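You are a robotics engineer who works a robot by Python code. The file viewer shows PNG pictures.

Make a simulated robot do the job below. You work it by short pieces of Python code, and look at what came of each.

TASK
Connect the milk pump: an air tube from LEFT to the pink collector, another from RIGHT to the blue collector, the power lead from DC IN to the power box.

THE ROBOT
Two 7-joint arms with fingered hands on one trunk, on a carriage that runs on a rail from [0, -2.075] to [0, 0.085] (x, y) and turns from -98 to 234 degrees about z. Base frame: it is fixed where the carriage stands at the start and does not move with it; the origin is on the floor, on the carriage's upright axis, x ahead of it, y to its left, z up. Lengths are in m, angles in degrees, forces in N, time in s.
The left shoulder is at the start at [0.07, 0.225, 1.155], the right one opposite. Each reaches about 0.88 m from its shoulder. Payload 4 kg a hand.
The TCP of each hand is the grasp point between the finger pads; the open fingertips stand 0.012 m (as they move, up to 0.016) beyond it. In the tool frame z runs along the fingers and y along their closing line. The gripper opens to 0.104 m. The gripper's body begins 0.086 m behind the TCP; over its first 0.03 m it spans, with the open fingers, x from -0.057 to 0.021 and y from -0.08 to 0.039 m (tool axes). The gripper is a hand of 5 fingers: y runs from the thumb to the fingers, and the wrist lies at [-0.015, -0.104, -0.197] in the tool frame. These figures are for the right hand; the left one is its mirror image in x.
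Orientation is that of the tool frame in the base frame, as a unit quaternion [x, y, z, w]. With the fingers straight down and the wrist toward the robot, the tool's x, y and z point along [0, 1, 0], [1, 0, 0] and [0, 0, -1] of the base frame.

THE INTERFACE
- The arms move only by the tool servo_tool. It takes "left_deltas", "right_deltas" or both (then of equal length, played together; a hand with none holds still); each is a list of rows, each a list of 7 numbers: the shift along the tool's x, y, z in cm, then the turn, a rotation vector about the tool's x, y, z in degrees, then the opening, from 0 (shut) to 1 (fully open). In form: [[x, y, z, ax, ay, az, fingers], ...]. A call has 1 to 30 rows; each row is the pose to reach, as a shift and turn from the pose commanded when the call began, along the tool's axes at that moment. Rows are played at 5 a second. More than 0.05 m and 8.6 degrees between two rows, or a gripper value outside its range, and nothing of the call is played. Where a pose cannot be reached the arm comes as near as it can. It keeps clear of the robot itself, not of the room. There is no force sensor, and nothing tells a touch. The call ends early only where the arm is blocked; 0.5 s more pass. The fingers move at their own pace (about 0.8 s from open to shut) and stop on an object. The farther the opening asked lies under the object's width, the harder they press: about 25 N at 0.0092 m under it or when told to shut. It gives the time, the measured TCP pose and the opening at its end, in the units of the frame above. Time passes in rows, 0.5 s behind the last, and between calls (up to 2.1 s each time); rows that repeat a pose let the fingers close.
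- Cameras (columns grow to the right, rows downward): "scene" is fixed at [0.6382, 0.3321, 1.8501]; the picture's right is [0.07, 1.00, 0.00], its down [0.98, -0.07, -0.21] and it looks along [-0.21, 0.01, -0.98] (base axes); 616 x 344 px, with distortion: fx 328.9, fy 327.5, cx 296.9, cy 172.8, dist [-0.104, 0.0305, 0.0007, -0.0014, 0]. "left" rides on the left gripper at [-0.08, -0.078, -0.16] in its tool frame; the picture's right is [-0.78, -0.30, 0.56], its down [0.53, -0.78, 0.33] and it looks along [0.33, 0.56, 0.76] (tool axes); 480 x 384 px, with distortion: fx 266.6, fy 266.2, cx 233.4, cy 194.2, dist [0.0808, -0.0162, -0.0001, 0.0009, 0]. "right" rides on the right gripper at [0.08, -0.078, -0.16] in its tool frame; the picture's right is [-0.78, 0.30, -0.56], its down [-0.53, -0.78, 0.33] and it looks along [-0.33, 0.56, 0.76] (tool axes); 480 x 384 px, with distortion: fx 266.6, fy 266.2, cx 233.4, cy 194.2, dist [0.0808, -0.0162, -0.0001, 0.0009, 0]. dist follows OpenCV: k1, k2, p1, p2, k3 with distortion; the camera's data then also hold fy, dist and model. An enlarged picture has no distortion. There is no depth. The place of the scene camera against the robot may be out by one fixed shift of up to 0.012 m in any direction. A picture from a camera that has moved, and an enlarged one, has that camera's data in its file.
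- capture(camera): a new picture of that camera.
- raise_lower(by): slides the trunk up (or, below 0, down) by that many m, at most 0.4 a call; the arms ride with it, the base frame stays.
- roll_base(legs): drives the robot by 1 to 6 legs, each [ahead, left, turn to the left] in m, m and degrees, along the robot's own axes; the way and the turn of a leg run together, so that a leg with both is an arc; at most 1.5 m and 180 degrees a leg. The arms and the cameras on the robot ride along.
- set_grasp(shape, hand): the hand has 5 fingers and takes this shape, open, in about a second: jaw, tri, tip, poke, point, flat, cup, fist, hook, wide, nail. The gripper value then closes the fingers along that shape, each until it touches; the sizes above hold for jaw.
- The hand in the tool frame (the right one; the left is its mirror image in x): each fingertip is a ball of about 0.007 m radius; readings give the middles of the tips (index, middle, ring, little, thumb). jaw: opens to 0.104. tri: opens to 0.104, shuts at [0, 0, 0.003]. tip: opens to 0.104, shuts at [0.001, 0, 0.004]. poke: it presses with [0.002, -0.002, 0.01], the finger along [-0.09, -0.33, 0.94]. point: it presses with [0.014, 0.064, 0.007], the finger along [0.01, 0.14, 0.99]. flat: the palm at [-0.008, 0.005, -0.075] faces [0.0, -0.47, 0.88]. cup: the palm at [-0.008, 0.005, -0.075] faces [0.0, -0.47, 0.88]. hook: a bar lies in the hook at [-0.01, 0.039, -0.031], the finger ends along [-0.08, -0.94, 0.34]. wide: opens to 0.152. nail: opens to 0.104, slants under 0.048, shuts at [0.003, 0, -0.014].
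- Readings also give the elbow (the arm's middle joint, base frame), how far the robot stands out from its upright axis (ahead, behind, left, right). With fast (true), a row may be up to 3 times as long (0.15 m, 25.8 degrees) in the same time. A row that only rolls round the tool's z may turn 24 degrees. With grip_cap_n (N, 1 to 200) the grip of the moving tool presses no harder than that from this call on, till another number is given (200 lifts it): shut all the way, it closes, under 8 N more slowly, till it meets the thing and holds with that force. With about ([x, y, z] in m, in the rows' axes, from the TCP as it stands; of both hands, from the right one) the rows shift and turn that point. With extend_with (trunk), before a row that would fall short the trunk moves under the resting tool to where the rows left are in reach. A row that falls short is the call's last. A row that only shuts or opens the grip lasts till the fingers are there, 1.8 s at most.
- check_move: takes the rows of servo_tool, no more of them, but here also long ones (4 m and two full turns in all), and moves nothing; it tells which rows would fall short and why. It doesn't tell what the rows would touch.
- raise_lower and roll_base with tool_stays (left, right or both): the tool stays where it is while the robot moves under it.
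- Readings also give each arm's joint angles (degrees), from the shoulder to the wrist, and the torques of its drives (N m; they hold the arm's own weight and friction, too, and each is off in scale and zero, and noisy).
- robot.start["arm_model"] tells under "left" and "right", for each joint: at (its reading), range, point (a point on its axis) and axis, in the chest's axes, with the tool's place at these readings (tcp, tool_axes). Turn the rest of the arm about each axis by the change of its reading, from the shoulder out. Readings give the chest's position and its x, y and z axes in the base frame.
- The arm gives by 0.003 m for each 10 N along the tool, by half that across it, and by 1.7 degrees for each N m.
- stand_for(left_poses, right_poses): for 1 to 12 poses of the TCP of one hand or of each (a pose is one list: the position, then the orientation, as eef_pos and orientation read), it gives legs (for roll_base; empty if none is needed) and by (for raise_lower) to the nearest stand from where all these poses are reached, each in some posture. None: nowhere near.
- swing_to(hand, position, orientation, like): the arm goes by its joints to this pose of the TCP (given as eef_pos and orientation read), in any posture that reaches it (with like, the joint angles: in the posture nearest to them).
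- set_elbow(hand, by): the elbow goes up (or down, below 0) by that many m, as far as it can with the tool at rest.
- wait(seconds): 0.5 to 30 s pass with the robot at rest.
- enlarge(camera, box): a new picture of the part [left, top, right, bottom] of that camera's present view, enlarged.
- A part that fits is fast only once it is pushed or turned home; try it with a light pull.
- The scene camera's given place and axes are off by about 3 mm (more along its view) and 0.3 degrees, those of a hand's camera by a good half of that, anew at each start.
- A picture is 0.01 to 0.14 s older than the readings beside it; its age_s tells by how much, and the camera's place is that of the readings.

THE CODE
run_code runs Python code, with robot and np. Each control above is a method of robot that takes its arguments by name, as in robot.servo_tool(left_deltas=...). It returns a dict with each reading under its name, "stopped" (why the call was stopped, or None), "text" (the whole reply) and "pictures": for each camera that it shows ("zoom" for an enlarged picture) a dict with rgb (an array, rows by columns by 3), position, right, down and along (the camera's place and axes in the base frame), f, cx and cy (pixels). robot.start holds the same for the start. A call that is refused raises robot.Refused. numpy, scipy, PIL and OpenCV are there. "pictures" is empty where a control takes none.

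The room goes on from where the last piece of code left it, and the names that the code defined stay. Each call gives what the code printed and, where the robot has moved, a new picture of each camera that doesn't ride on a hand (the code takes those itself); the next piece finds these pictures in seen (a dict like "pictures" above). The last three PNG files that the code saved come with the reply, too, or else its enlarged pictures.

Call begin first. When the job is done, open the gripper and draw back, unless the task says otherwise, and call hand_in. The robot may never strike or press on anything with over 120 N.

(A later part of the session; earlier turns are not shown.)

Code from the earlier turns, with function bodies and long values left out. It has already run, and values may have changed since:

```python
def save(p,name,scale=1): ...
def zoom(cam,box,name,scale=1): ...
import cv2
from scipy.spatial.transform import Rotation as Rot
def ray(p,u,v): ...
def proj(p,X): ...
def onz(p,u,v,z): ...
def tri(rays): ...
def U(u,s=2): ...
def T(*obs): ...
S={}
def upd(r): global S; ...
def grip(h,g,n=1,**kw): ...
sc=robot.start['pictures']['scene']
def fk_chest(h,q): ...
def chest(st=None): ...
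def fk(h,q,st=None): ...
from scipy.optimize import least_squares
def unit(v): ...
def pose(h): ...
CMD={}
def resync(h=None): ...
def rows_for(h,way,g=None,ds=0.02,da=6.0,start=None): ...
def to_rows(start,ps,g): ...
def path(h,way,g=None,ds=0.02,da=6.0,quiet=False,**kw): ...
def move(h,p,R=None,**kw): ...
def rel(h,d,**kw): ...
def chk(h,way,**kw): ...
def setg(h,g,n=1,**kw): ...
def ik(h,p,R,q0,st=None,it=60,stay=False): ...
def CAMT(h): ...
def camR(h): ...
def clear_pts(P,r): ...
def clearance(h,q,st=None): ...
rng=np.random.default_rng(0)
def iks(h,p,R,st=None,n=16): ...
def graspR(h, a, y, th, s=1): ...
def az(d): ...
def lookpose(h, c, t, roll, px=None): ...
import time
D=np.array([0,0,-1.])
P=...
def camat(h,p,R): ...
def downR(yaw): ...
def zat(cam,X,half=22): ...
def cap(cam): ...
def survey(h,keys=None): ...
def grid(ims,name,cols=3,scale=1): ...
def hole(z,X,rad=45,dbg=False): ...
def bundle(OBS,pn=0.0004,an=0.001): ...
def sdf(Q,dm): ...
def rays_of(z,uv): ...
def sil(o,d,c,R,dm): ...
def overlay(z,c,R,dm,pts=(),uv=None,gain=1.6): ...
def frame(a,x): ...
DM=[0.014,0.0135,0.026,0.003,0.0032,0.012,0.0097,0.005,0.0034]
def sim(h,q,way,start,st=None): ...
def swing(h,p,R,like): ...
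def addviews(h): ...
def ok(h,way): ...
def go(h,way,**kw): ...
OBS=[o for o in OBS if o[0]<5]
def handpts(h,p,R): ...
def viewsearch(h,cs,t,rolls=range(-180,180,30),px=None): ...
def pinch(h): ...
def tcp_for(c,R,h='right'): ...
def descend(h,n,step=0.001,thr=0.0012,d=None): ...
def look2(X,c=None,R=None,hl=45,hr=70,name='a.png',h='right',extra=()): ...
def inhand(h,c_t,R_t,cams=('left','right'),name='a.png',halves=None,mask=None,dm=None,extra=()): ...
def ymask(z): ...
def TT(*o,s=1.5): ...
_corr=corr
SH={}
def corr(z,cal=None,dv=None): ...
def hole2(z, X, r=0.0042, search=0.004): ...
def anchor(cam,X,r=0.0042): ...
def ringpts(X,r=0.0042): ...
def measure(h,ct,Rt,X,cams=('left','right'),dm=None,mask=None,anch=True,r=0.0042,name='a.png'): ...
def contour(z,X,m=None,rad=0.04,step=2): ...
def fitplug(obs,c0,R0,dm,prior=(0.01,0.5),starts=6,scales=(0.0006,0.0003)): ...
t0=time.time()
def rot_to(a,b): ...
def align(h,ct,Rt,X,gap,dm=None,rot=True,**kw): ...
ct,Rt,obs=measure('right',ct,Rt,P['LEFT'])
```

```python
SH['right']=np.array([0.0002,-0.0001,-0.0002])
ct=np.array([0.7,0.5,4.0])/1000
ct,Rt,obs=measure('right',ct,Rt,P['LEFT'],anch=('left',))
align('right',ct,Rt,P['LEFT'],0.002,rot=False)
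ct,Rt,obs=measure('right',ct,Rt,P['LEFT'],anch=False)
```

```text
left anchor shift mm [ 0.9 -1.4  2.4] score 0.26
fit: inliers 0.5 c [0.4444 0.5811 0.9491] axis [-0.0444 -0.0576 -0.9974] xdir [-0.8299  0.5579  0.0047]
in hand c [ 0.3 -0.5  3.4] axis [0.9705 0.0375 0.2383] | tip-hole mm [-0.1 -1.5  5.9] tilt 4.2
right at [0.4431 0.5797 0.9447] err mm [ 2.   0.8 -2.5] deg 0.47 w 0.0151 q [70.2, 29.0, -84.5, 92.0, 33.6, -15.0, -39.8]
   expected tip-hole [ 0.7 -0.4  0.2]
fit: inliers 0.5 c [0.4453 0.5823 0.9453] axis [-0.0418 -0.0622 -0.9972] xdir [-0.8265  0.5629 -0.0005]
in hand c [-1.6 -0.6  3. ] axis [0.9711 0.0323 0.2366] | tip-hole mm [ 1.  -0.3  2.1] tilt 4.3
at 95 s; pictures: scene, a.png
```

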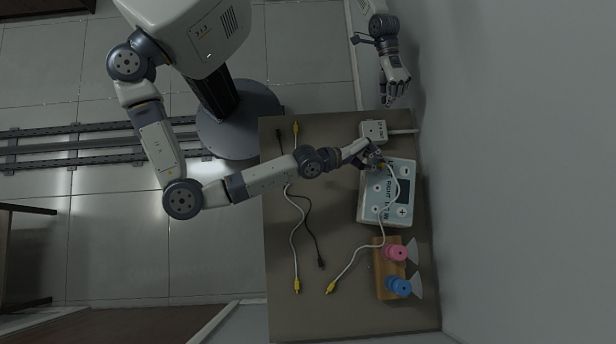

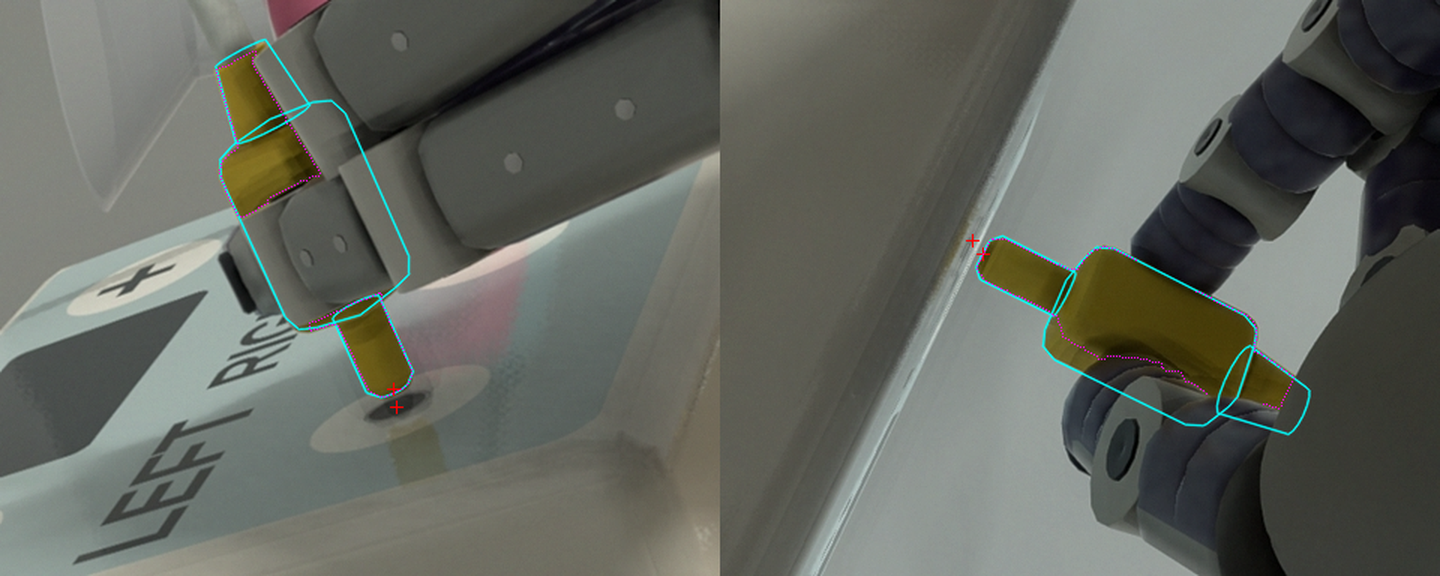

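```python
def push(h,n,step=0.002,d=None,lim=0.004):
    for i in range(n):
        rel(h,D*step if d is None else d,quiet=True); e=pose(h)[0]-CMD[h][0]
        print(i,'tcp',pose(h)[0],'err',np.round(e*1000,1),'w',S[h+'_width'],'tq',S[h+'_joint torques'])
        if e[2]>lim: break
def peek(X,name='a.png',cams=('left','right'),w=0.035,gain=1.6,pts=()):
    ims=[]
    for cam in cams:
        dist=np.linalg.norm(X-(sc['position'] if cam=='scene' else camat(cam,*pose(cam))['position']))
        z=zat(cam,X,max(30,(328 if cam=='scene' else 266)*w/dist))
        if z is not None: ims.append(overlay(z,None,None,DM,pts,gain=gain))
    grid(ims,name,cols=2,scale=1.5)
print(S['right_joint torques'])
rel('right',[-0.0008,0.0002,-0.001]); push('right',3,0.0015)
peek(P['LEFT']+[0,0,0.012])
```

```text
[16.61, -0.63, 4.89, 1.67, -0.19, 0.96, -0.05]
right at [0.4407 0.58   0.9442] err mm [ 0.4  0.9 -2. ] deg 0.47 w 0.016 q [70.0, 28.8, -84.4, 91.9, 33.4, -15.0, -39.8]
0 tcp [0.4414 0.58   0.9439] err [ 1.1  0.9 -0.8] w 0.016 tq [16.06, -0.49, 4.97, 1.33, -0.15, 0.81, 0.03]
1 tcp [0.4412 0.58   0.9435] err [0.9 0.9 0.3] w 0.0159 tq [15.15, -0.53, 4.73, 1.53, -0.13, 0.71, 0.04]
2 tcp [0.4407 0.5793 0.9433] err [0.4 0.2 1.6] w 0.0152 tq [15.09, 0.91, 2.82, 0.96, 0.16, 0.37, 0.04]
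at 97 s; pictures: scene, a.png
```

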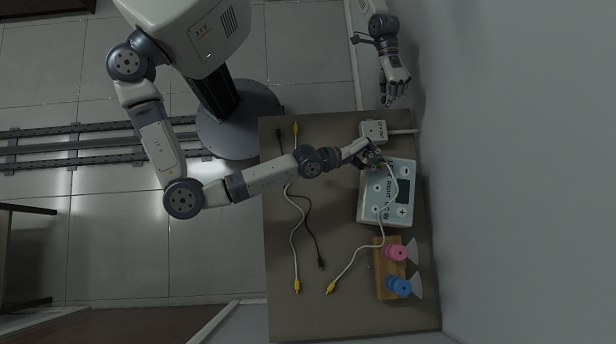

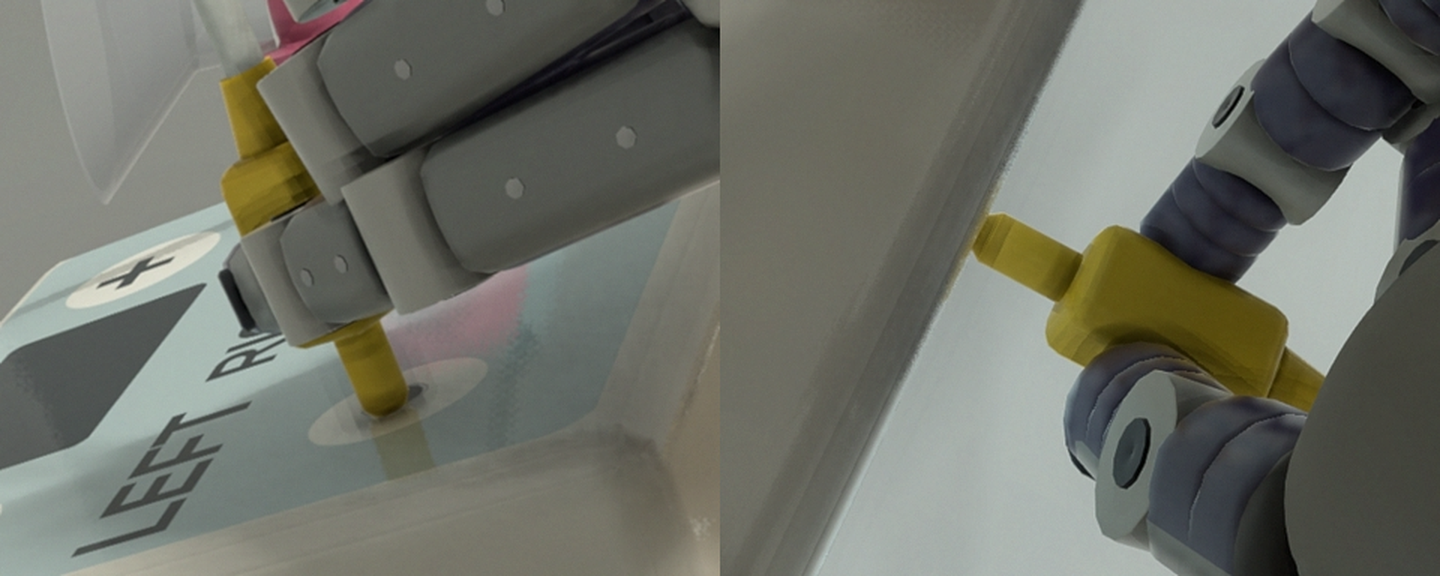

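```python
ct,Rt,obs=measure('right',ct,Rt,P['LEFT'],anch=False,name='a.png')
rel('right',[0,0,0.0075]); print(S['right_joint torques'])
ct,Rt,obs=measure('right',ct,Rt,P['LEFT'],anch=('left',),name='b.png')
```

```text
fit: inliers 0.44 c [0.4424 0.5826 0.9422] axis [-0.071  -0.034  -0.9969] xdir [-0.7568  0.6528  0.0316]
in hand c [-0.1  0.2  3.9] axis [0.9677 0.0707 0.2418] | tip-hole mm [-2.7  0.7 -1. ] tilt 4.5
right at [0.44   0.5796 0.9495] err mm [-0.3  0.5  0.3] deg 0.32 w 0.0145 q [70.4, 28.9, -84.4, 92.3, 33.6, -15.3, -39.6]
[17.08, 0.19, 5.03, 1.56, -0.2, 0.77, -0.02]
left anchor shift mm [ 0.9 -1.5  2.4] score 0.27
fit: inliers 0.48 c [0.4434 0.5829 0.9472] axis [-0.0269 -0.1191 -0.9925] xdir [-0.8141  0.5788 -0.0473]
in hand c [ 0.8 -1.2  5.1] axis [ 0.9808 -0.0116  0.1944] | tip-hole mm [-0.6 -1.1  4.1] tilt 7.0
at 98 s; pictures: scene, a.png, b.png
```

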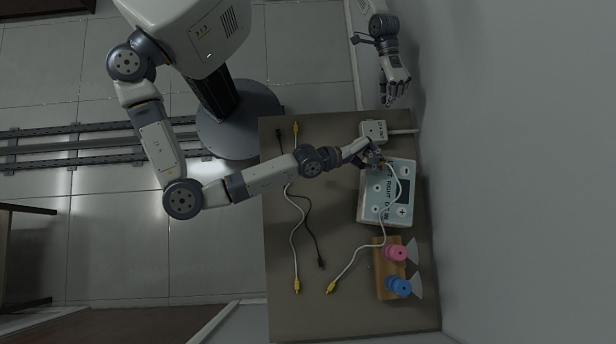

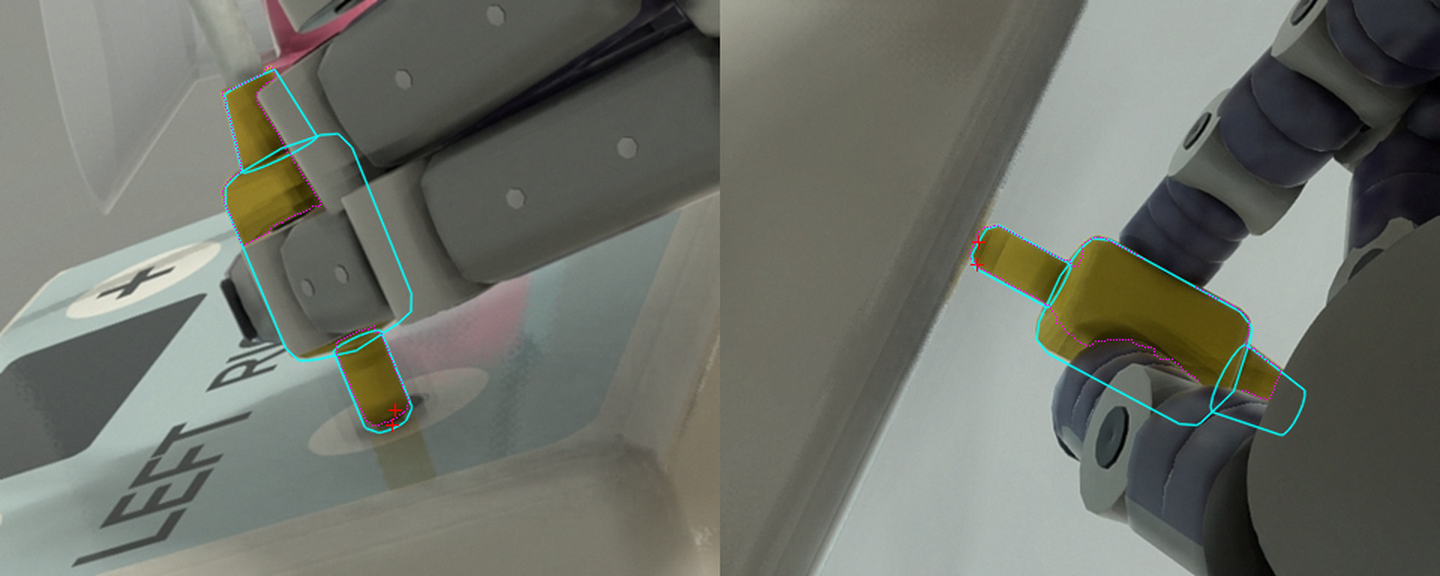

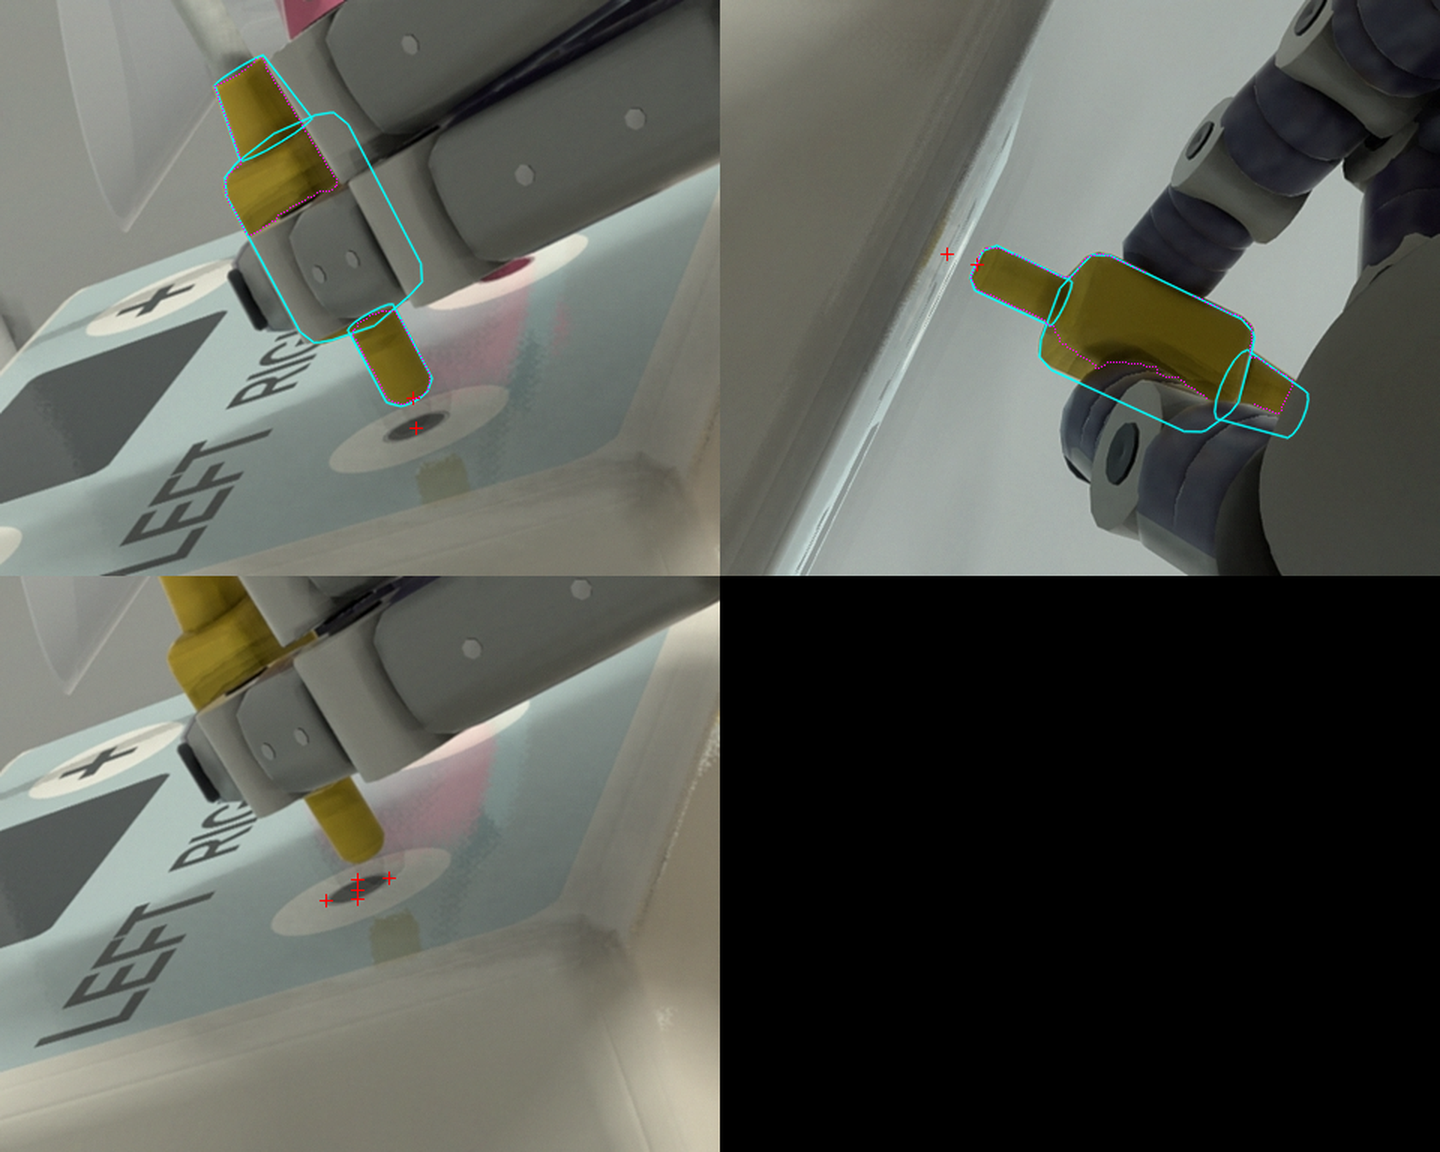

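```python
p,R=pose('right'); c=p+R@ct
z=zat('scene',c,29); 
zl=obs[0][0]
grid([overlay(z,c,R@Rt,DM,[P['LEFT'],P['RIGHT']],contour(z,c),gain=2),np.clip(z['rgb']*2.,0,255).astype(np.uint8)],'a.png',cols=1,scale=2)
```

```text
at 99 s; pictures: a.png
```

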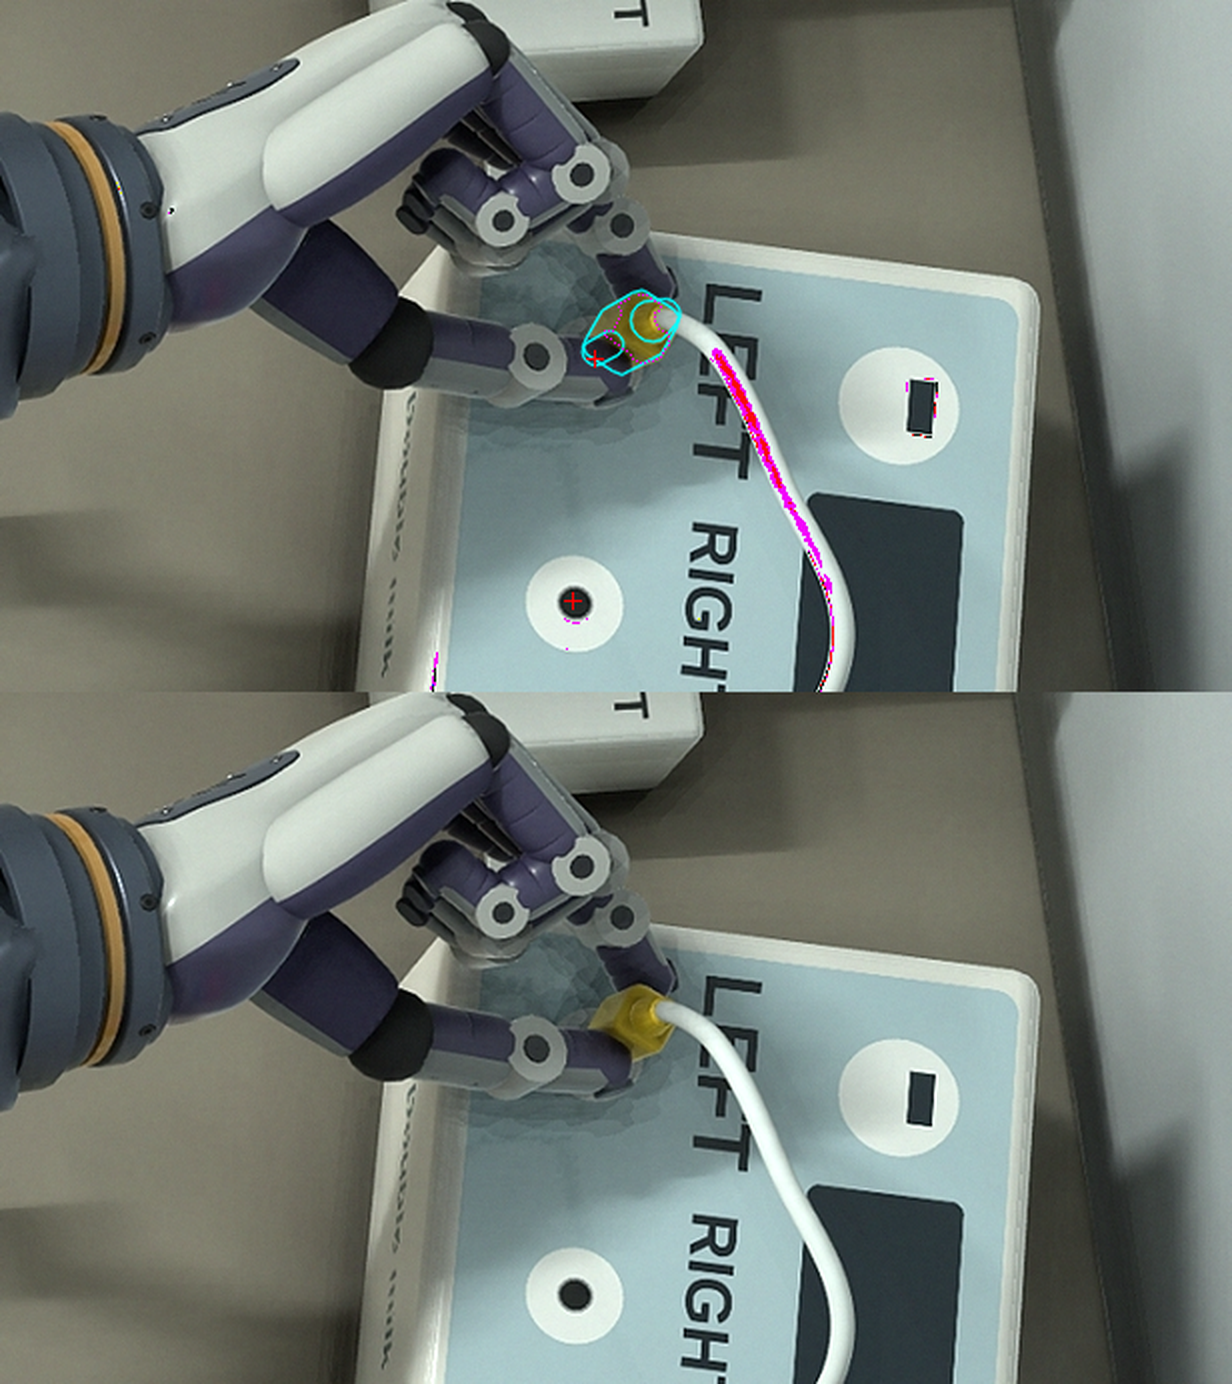

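```python
_ov=overlay
def overlay(z,c,R,dm,pts=(),uv=None,gain=1.6): return _ov(z,c,R,dm,pts,uv,float(gain))
def fitplug(obs,c0,R0,dm,prior=(0.01,0.5),starts=4,scales=(0.0006,0.0003),free=()):
    obs=[o for o in obs if len(o[1])]
    rs=[rays_of(z,uv) for z,uv in obs]; fr=[i for i,o in enumerate(obs) if o[0]['cam'] in free]
    L=dm[2]/2+dm[5]; t0=c0+R0[:,2]*L
    def un(x):
        R=Rot.from_rotvec(x[3:6]*50).as_matrix()@R0; return t0+x[:3]-R[:,2]*L,R
    def f(x,s):
        c,R=un(x); r=np.concatenate([sil(o+(x[6+3*fr.index(i):][:3] if i in fr else 0),d,c,R,dm) for i,(o,d) in enumerate(rs)])
        if s is None: return r
        r=np.where(r<0,r/np.sqrt(1+(r/s)**2),np.sign(r)*2*s*np.sqrt(np.log1p((r/(2*s))**2)))
        return np.r_[r,x[:3]/prior[0]*0.001,x[3:6]*50/prior[1]*0.001,x[6:]*1.0]
    best=None
    for k in range(starts):
        x=np.zeros(6+3*len(fr))
        if k>1: x[3:6]=(rng.normal(0,0.07,3)+R0[:,2]*rng.normal(0,0.2))/50; x[:3]=rng.normal(0,0.0007,3)
        for s_ in ((0.002,0.001) if k==1 else ())+tuple(scales):
            s=least_squares(f,x,args=(s_,),x_scale=0.001,max_nfev=15); x=s.x
        if best is None or s.cost<best[0]: best=(s.cost,x)
    x=best[1]; c,R=un(x); r=f(x,None)
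    for j,i in enumerate(fr):
        z=obs[i][0]; z['shift']=(z.get('shift') if z.get('shift') is not None else 0)+x[6+3*j:][:3]; print('free shift',z['cam'],np.round(z['shift']*1000,1))
    print('fit: inliers',round((np.abs(r)<0.0003).mean(),2),'c',c,'axis',R[:,2],'xdir',R[:,0])
    return c,R,dm
def measure(h,ct,Rt,X,cams=('left','right','scene'),dm=None,mask=None,anch=(),free=(),r=0.0042,name='a.png',starts=4):
    dm=DM if dm is None else dm
    p,R=pose(h); c0=p+R@ct; obs=[]; az_=[]
    for cam in cams:
        if cam in anch: az_.append(anchor(cam,X,r))
        dist=np.linalg.norm(c0-(sc['position'] if cam=='scene' else camat(cam,*pose(cam))['position']))
        z=zat(cam,c0+R@Rt[:,2]*0.012,max(29,266*0.04/dist)); z['shift']=SH.get(cam)
        obs.append((z,contour(z,c0,None if mask is None else mask(z),step=1 if cam=='scene' else 2)))
    c,Rr,_=fitplug(obs,c0,R@Rt,dm,free=free,starts=starts); tip=c+Rr[:,2]*(dm[2]/2+dm[5])
    ims=[]
    for z,uv in obs:
        im=overlay(z,c,Rr,dm,[tip,X],uv)
        if z['cam']=='scene':
            u,v=proj(corr(z),c); u=int(np.clip(u,80,536)); v=int(np.clip(v,64,282)); im=cv2.resize(im[v-64:v+64,u-80:u+80],(480,384),interpolation=cv2.INTER_CUBIC)
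        ims.append(im)
    grid(ims+[overlay(z,None,None,dm,[X]+ringpts(X,r))[:,:480] for z in az_],name,cols=3 if len(ims)+len(az_)>4 else 2,scale=1 if len(ims)+len(az_)>4 else 1.4)
    ct,Rt=R.T@(c-p),R.T@Rr
    print('in hand c',np.round(ct*1000,1),'axis',Rt[:,2],'| tip-hole mm',np.round((tip-X)*1000,1),'tilt',round(np.degrees(np.arccos(-Rr[2,2])),1))
    return ct,Rt,obs
for k in P:
    for i,kk,z,uv in OBS:
        if kk==k and i==-1:
            o,d=ray(corr(z),*uv); v=P[k]-o; print(k,np.round((v-d*(v@d))*1000,2))
anchor('scene',P['RIGHT'])
ct,Rt,obs=measure('right',ct,Rt,P['LEFT'],anch=('left',),free=('right',))
align('right',ct,Rt,P['LEFT'],0.003)
ct,Rt,obs=measure('right',ct,Rt,P['LEFT'],free=('right',),name='b.png')
```

```text
LEFT [-0.12 -0.04  0.01]
RIGHT [ 0.03 -0.   -0.  ]
DC [0.17 0.09 0.01]
box [ 0.02  0.01 -0.01]
blue [0.03 0.02 0.01]
pink [-0.19  0.08  0.01]
scene anchor shift mm [-0.5 -0.2  0. ] score 0.62
left anchor shift mm [ 0.9 -1.4  2.4] score 0.27
free shift right [ 0.2 -0.2 -0.2]
fit: inliers 0.48 c [0.4431 0.5829 0.9473] axis [-0.0972 -0.062  -0.9933] xdir [-0.8024  0.5954  0.0413]
in hand c [ 0.7 -1.   4.9] axis [0.9752 0.0777 0.2074] | tip-hole mm [-2.6  0.3  4.2] tilt 6.6
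right at [0.4416 0.577  0.9458] err mm [ 1.3 -0.1 -1.8] deg 0.34 w 0.0143 q [64.6, 28.9, -79.5, 93.3, 24.4, -15.6, -41.7]
   expected tip-hole [ 1.6 -0.6  0.9]
free shift right [ 0.2 -0.2 -0.8]
fit: inliers 0.41 c [0.4439 0.581  0.9461] axis [-0.0008  0.0018 -1.    ] xdir [-0.8049  0.5934  0.0017]
in hand c [-1.2  0.   4.4] axis [0.9748 0.0796 0.2084] | tip-hole mm [ 0.5 -0.1  2.8] tilt 0.1
at 100 s; pictures: scene, a.png, b.png
```

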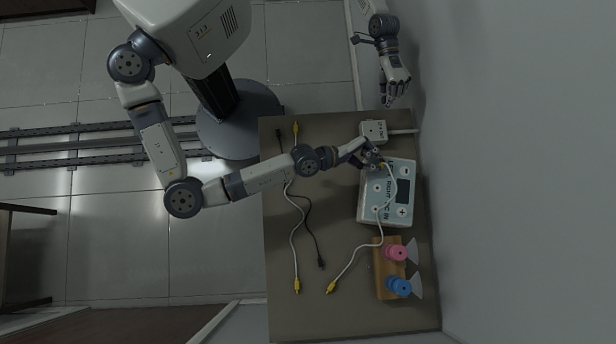

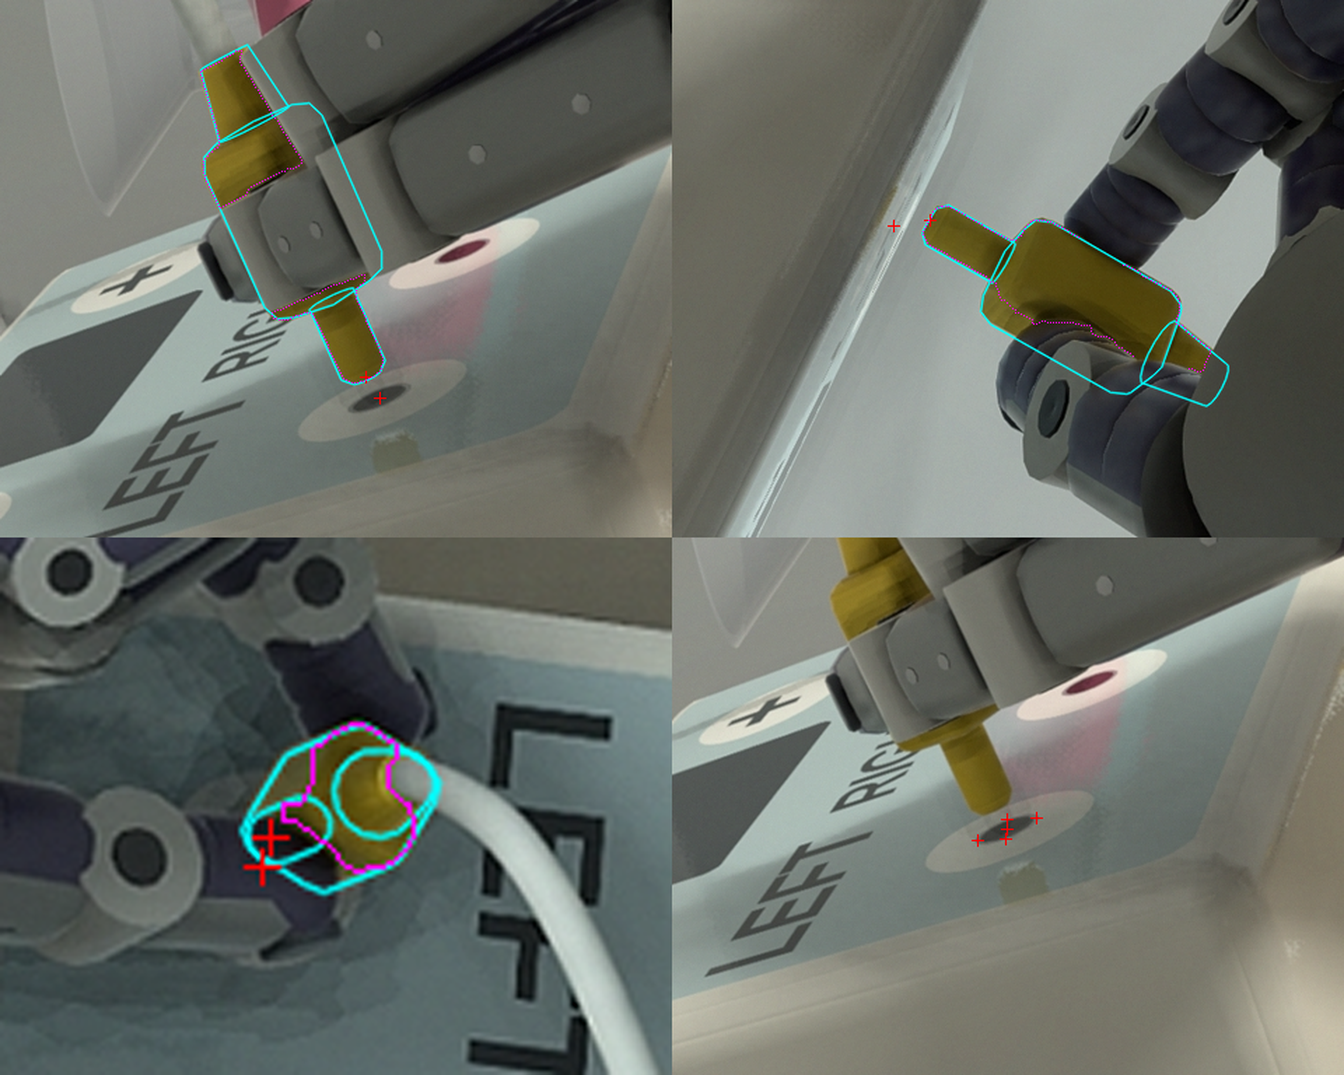

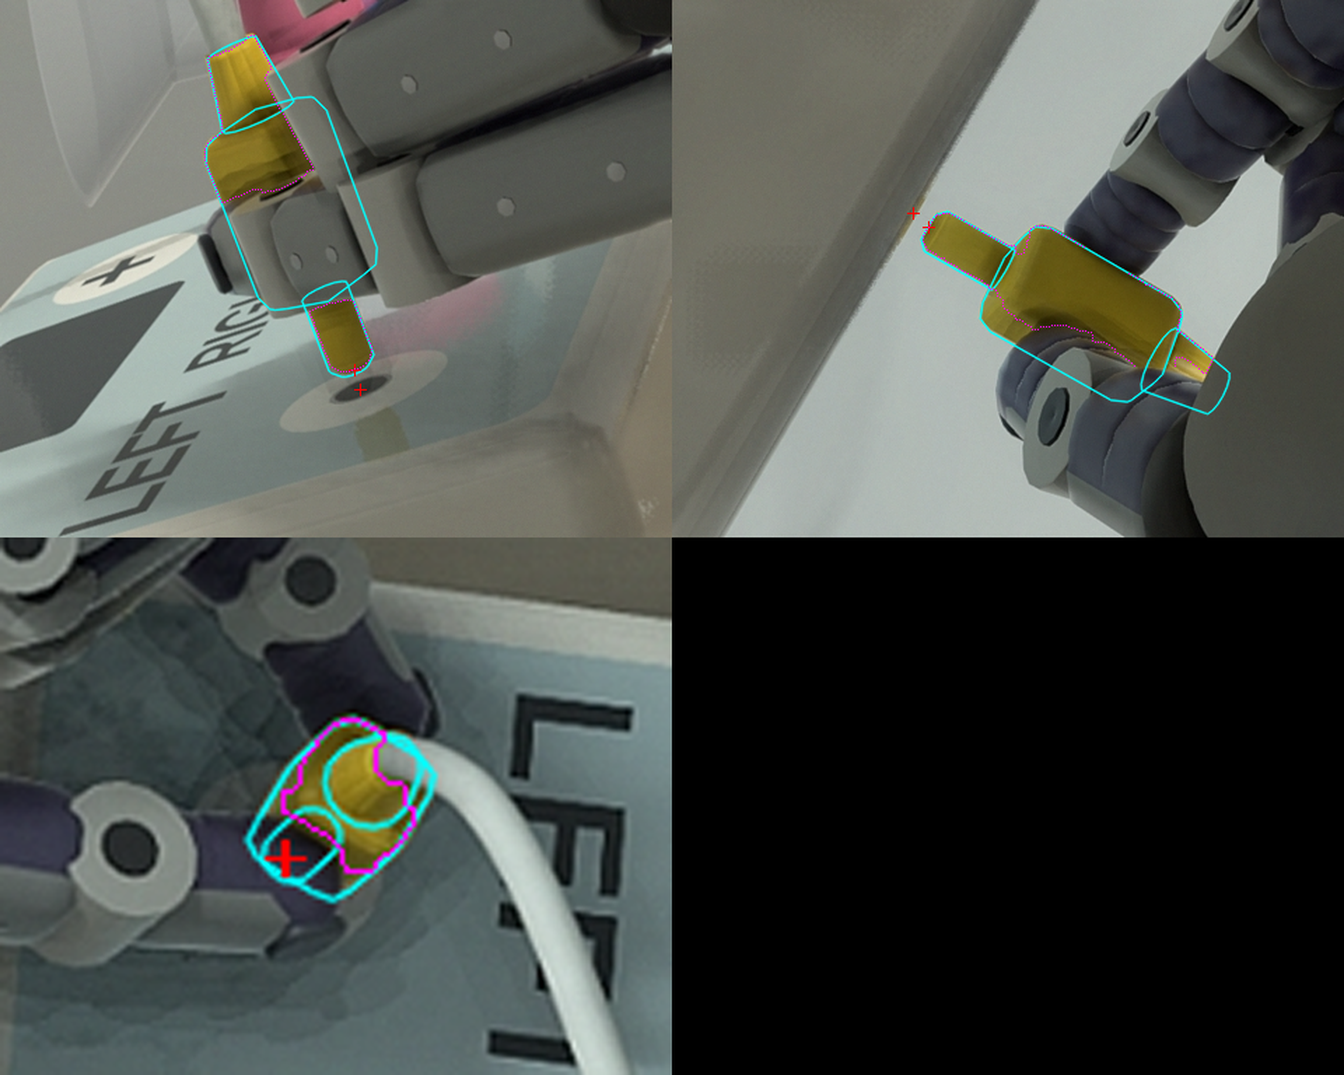

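```python
rel('right',[-0.0002,0,-0.007],ds=0.002); print(S['right_joint torques'])
peek(P['LEFT']+[0,0,0.012])
```

```text
right at [0.4404 0.5785 0.9406] err mm [0.3 1.4 0. ] deg 0.43 w 0.0127 q [63.6, 28.7, -79.2, 92.8, 23.6, -15.1, -41.8]
[14.66, -0.23, 4.46, 1.31, -0.16, 0.6, 0.02]
at 103 s; pictures: scene, a.png
```

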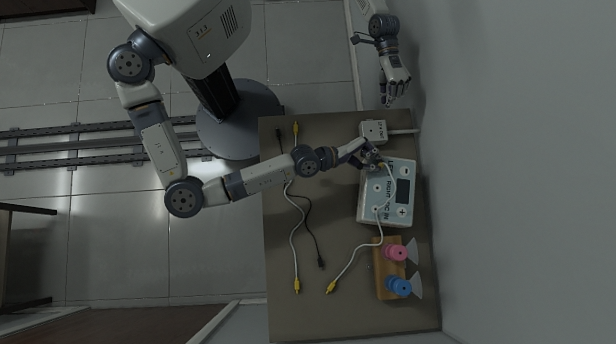

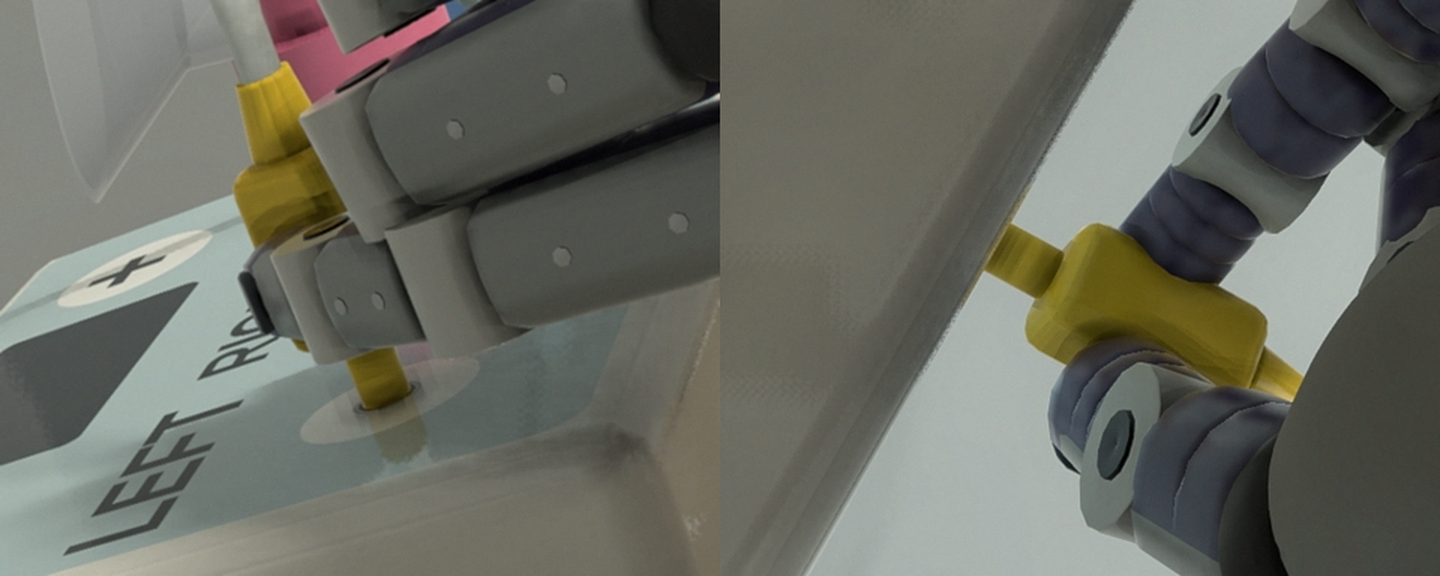

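```python
push('right',4,0.002)
peek(P['LEFT']+[0,0,0.012],cams=('left','right','scene'))
```

```text
0 tcp [0.4403 0.5778 0.9396] err [0.2 0.7 1. ] w 0.0117 tq [14.37, 1.61, 3.52, 1.48, -0.13, 0.26, 0.07]
1 tcp [0.4416 0.5756 0.9343] err [ 1.5 -1.5 -2.3] w 0.0111 tq [15.79, -0.02, 4.19, 2.15, -0.06, 0.56, -0.01]
2 tcp [0.4398 0.5766 0.9371] err [-0.3 -0.5  2.5] w 0.0115 tq [11.69, 2.28, 1.34, 0.8, 0.18, -0.68, 0.17]
3 tcp [0.4412 0.5771 0.9341] err [ 1.1 -0.   1.5] w 0.0095 tq [12.96, -0.79, 3.05, 1.59, 0.1, 0.25, 0.1]
at 106 s; pictures: scene, a.png
```

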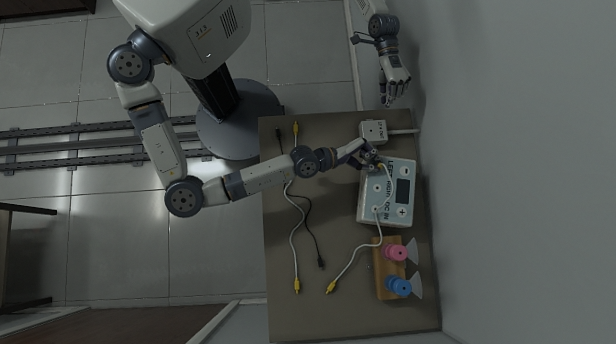

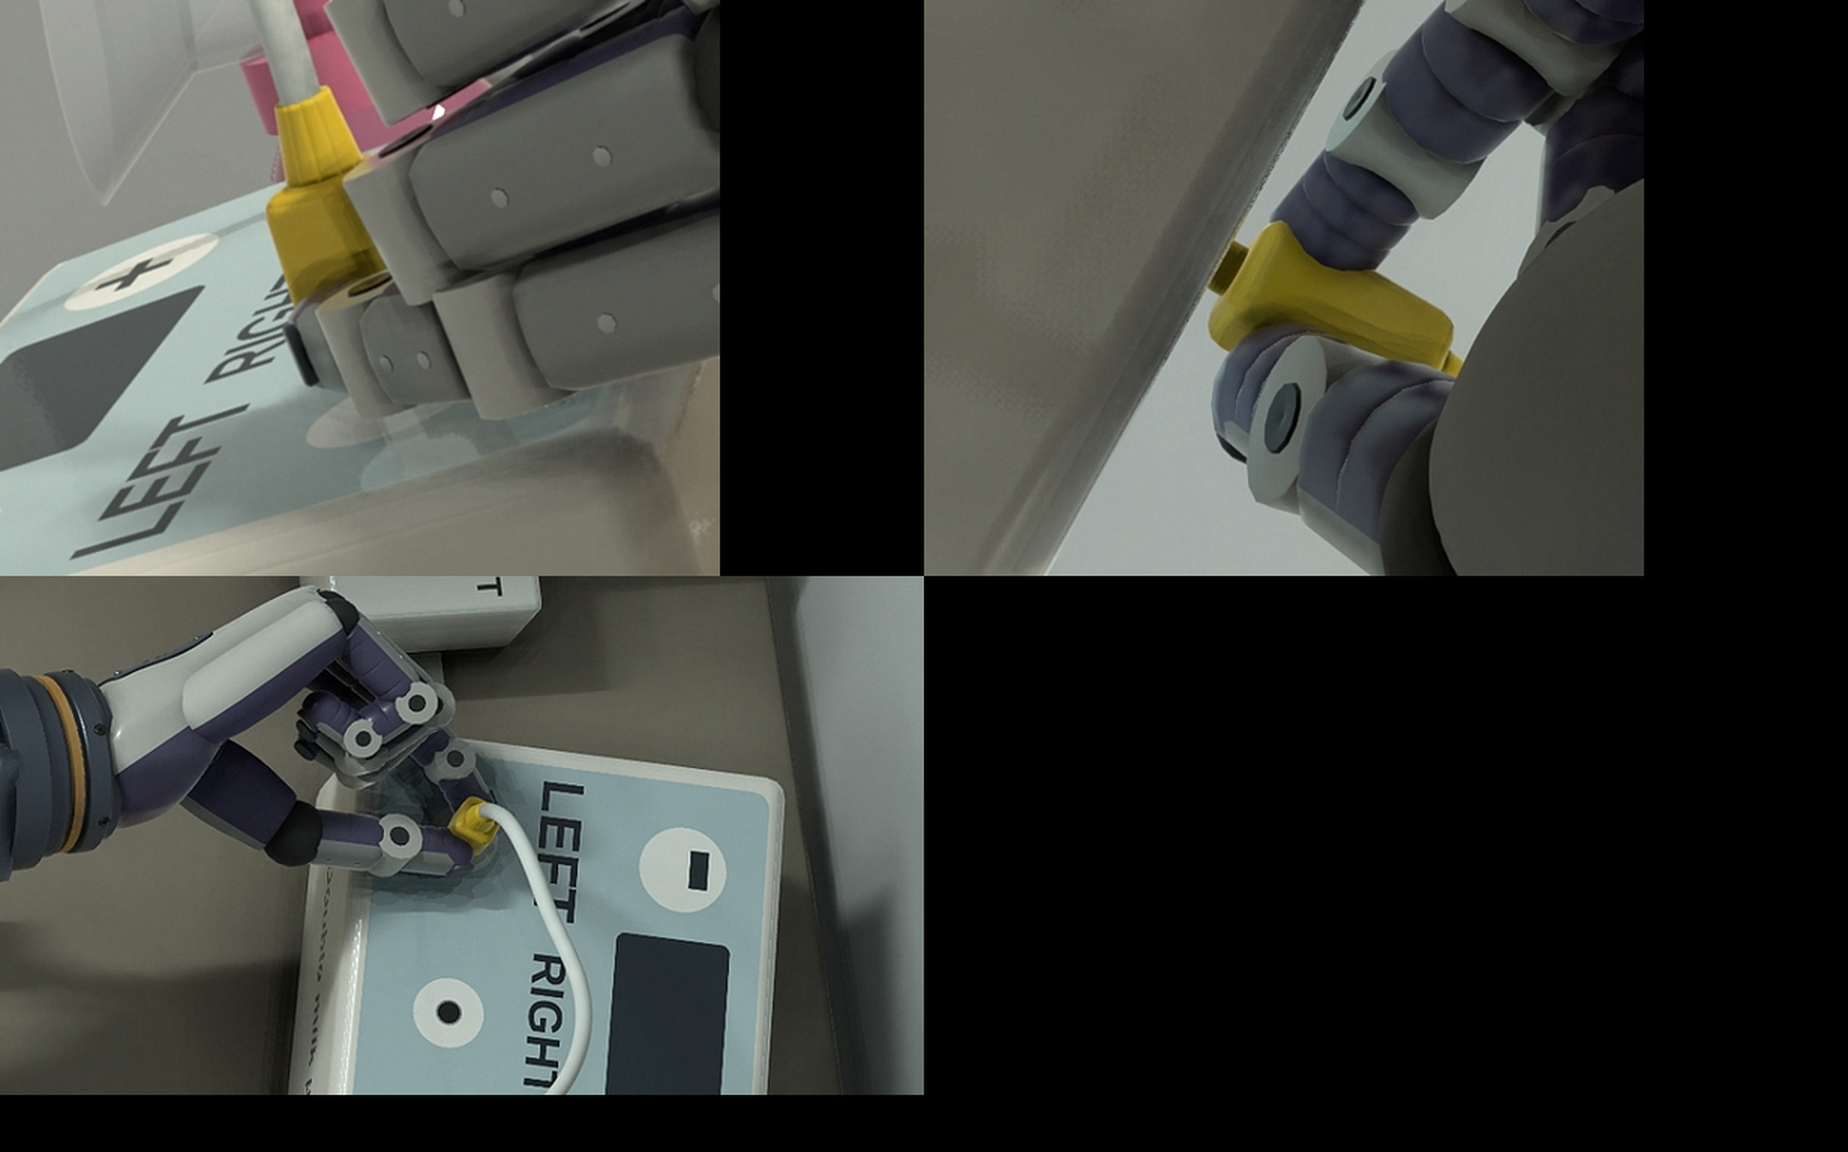

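```python
p,R=pose('right')
ct,Rt,obs=measure('right',R.T@(P['LEFT']+[0,0,0.018]-p),R.T@frame(D,R@Rt[:,0]),P['LEFT'],free=('right',))
print(pinch('right'),S['right_fingertips'],R)
```

```text
free shift right [ 0.1 -0.2 -0.2]
fit: inliers 0.42 c [0.4441 0.579  0.9365] axis [-0.0119  0.0599 -0.9981] xdir [-0.7867  0.6156  0.0463]
in hand c [-2.8 -1.7  2.6] axis [0.9613 0.1175 0.2492] | tip-hole mm [ 0.5 -0.6 -6.8] tilt 3.5
(array([0.435 , 0.5838, 0.931 ]), array([0.452 , 0.5728, 0.9349])) [[0.0018, 0.0089, 0.0031], [-0.0082, -0.0029, -0.0596], [-0.0257, -0.0041, -0.0647], [-0.0369, -0.0046, -0.0707], [-0.0003, -0.0115, 0.0017]] [[-0.0389 -0.8604  0.5082]
 [-0.2161  0.5038  0.8364]
 [-0.9756 -0.0773 -0.2055]]
at 106 s; pictures: a.png
```

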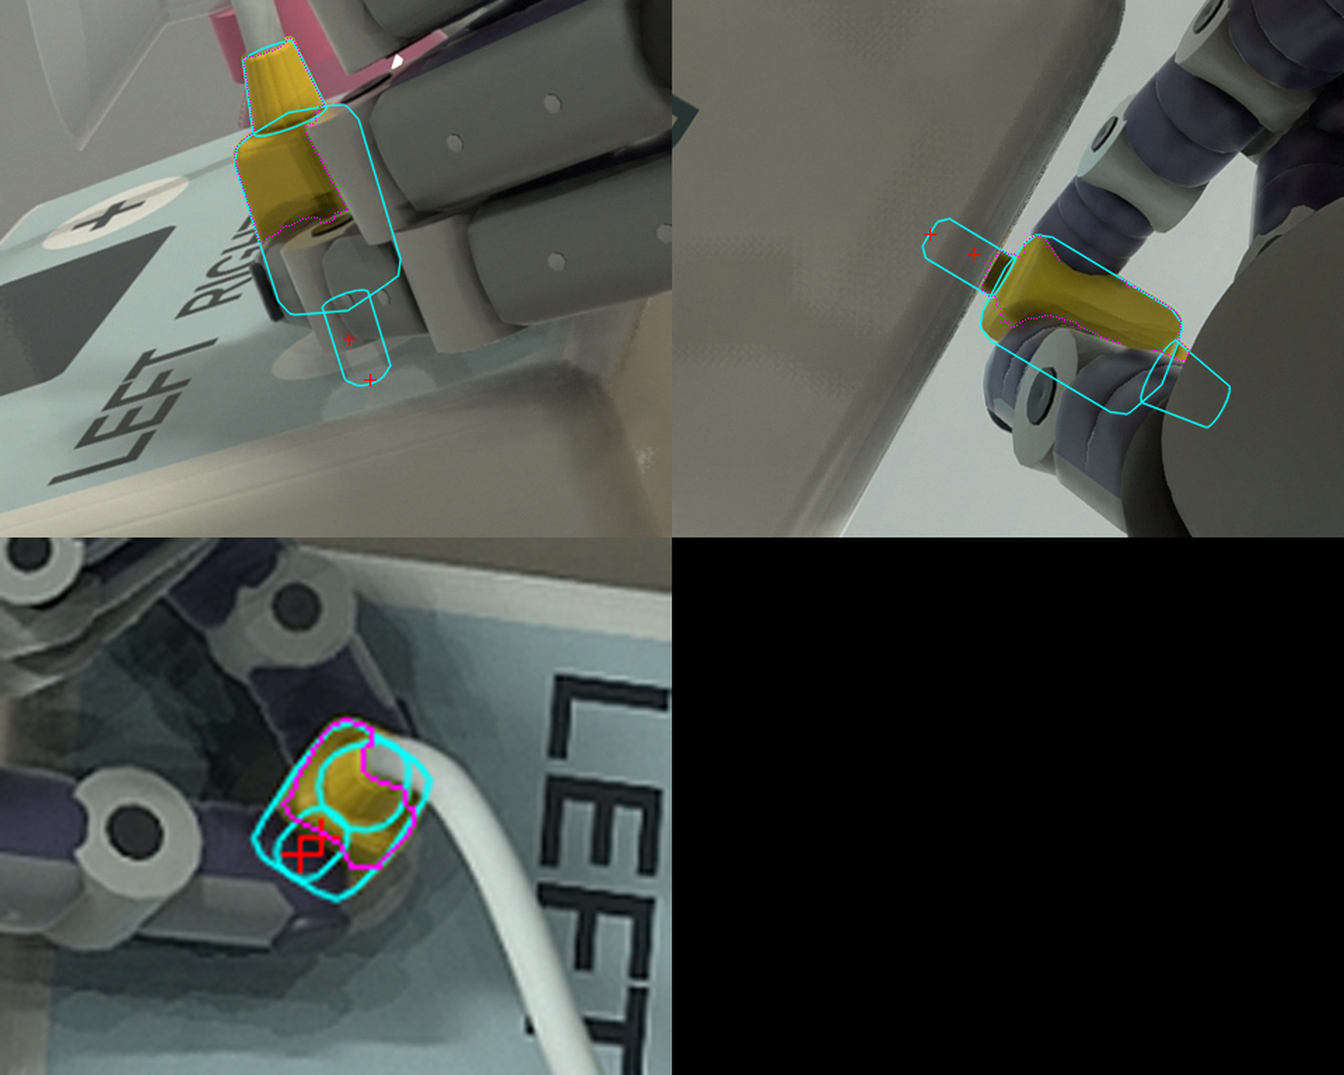

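```python
rel('right',[-0.0003,0.0017,0]); push('right',2,0.002)
ct,Rt,obs=measure('right',ct,Rt,P['LEFT'],free=('right',))
print(pinch('right'))
```

```text
right at [0.4414 0.5764 0.9332] err mm [ 1.6 -2.4  0.6] deg 0.43 w 0.0095 q [62.5, 28.4, -78.9, 92.1, 22.7, -14.6, -42.0]
0 tcp [0.441  0.5784 0.931 ] err [ 1.2 -0.4  0.4] w 0.0095 tq [12.37, -1.27, 1.84, 1.7, 0.18, 0.35, 0.21]
1 tcp [0.4404 0.5764 0.9317] err [ 0.6 -2.4  3.1] w 0.0095 tq [11.49, -1.05, 1.4, 0.97, 0.35, 0.09, 0.22]
free shift right [ 0.3 -0.3  0.8]
fit: inliers 0.4 c [0.4438 0.58   0.9354] axis [ 0.0373  0.0233 -0.999 ] xdir [-0.7668  0.6418 -0.0137]
in hand c [-4.5 -1.4  4. ] axis [0.9695 0.0604 0.2377] | tip-hole mm [ 1.4 -0.5 -7.9] tilt 2.5
(array([0.4343, 0.5831, 0.9286]), array([0.4494, 0.5726, 0.9334]))
at 108 s; pictures: scene, a.png
```

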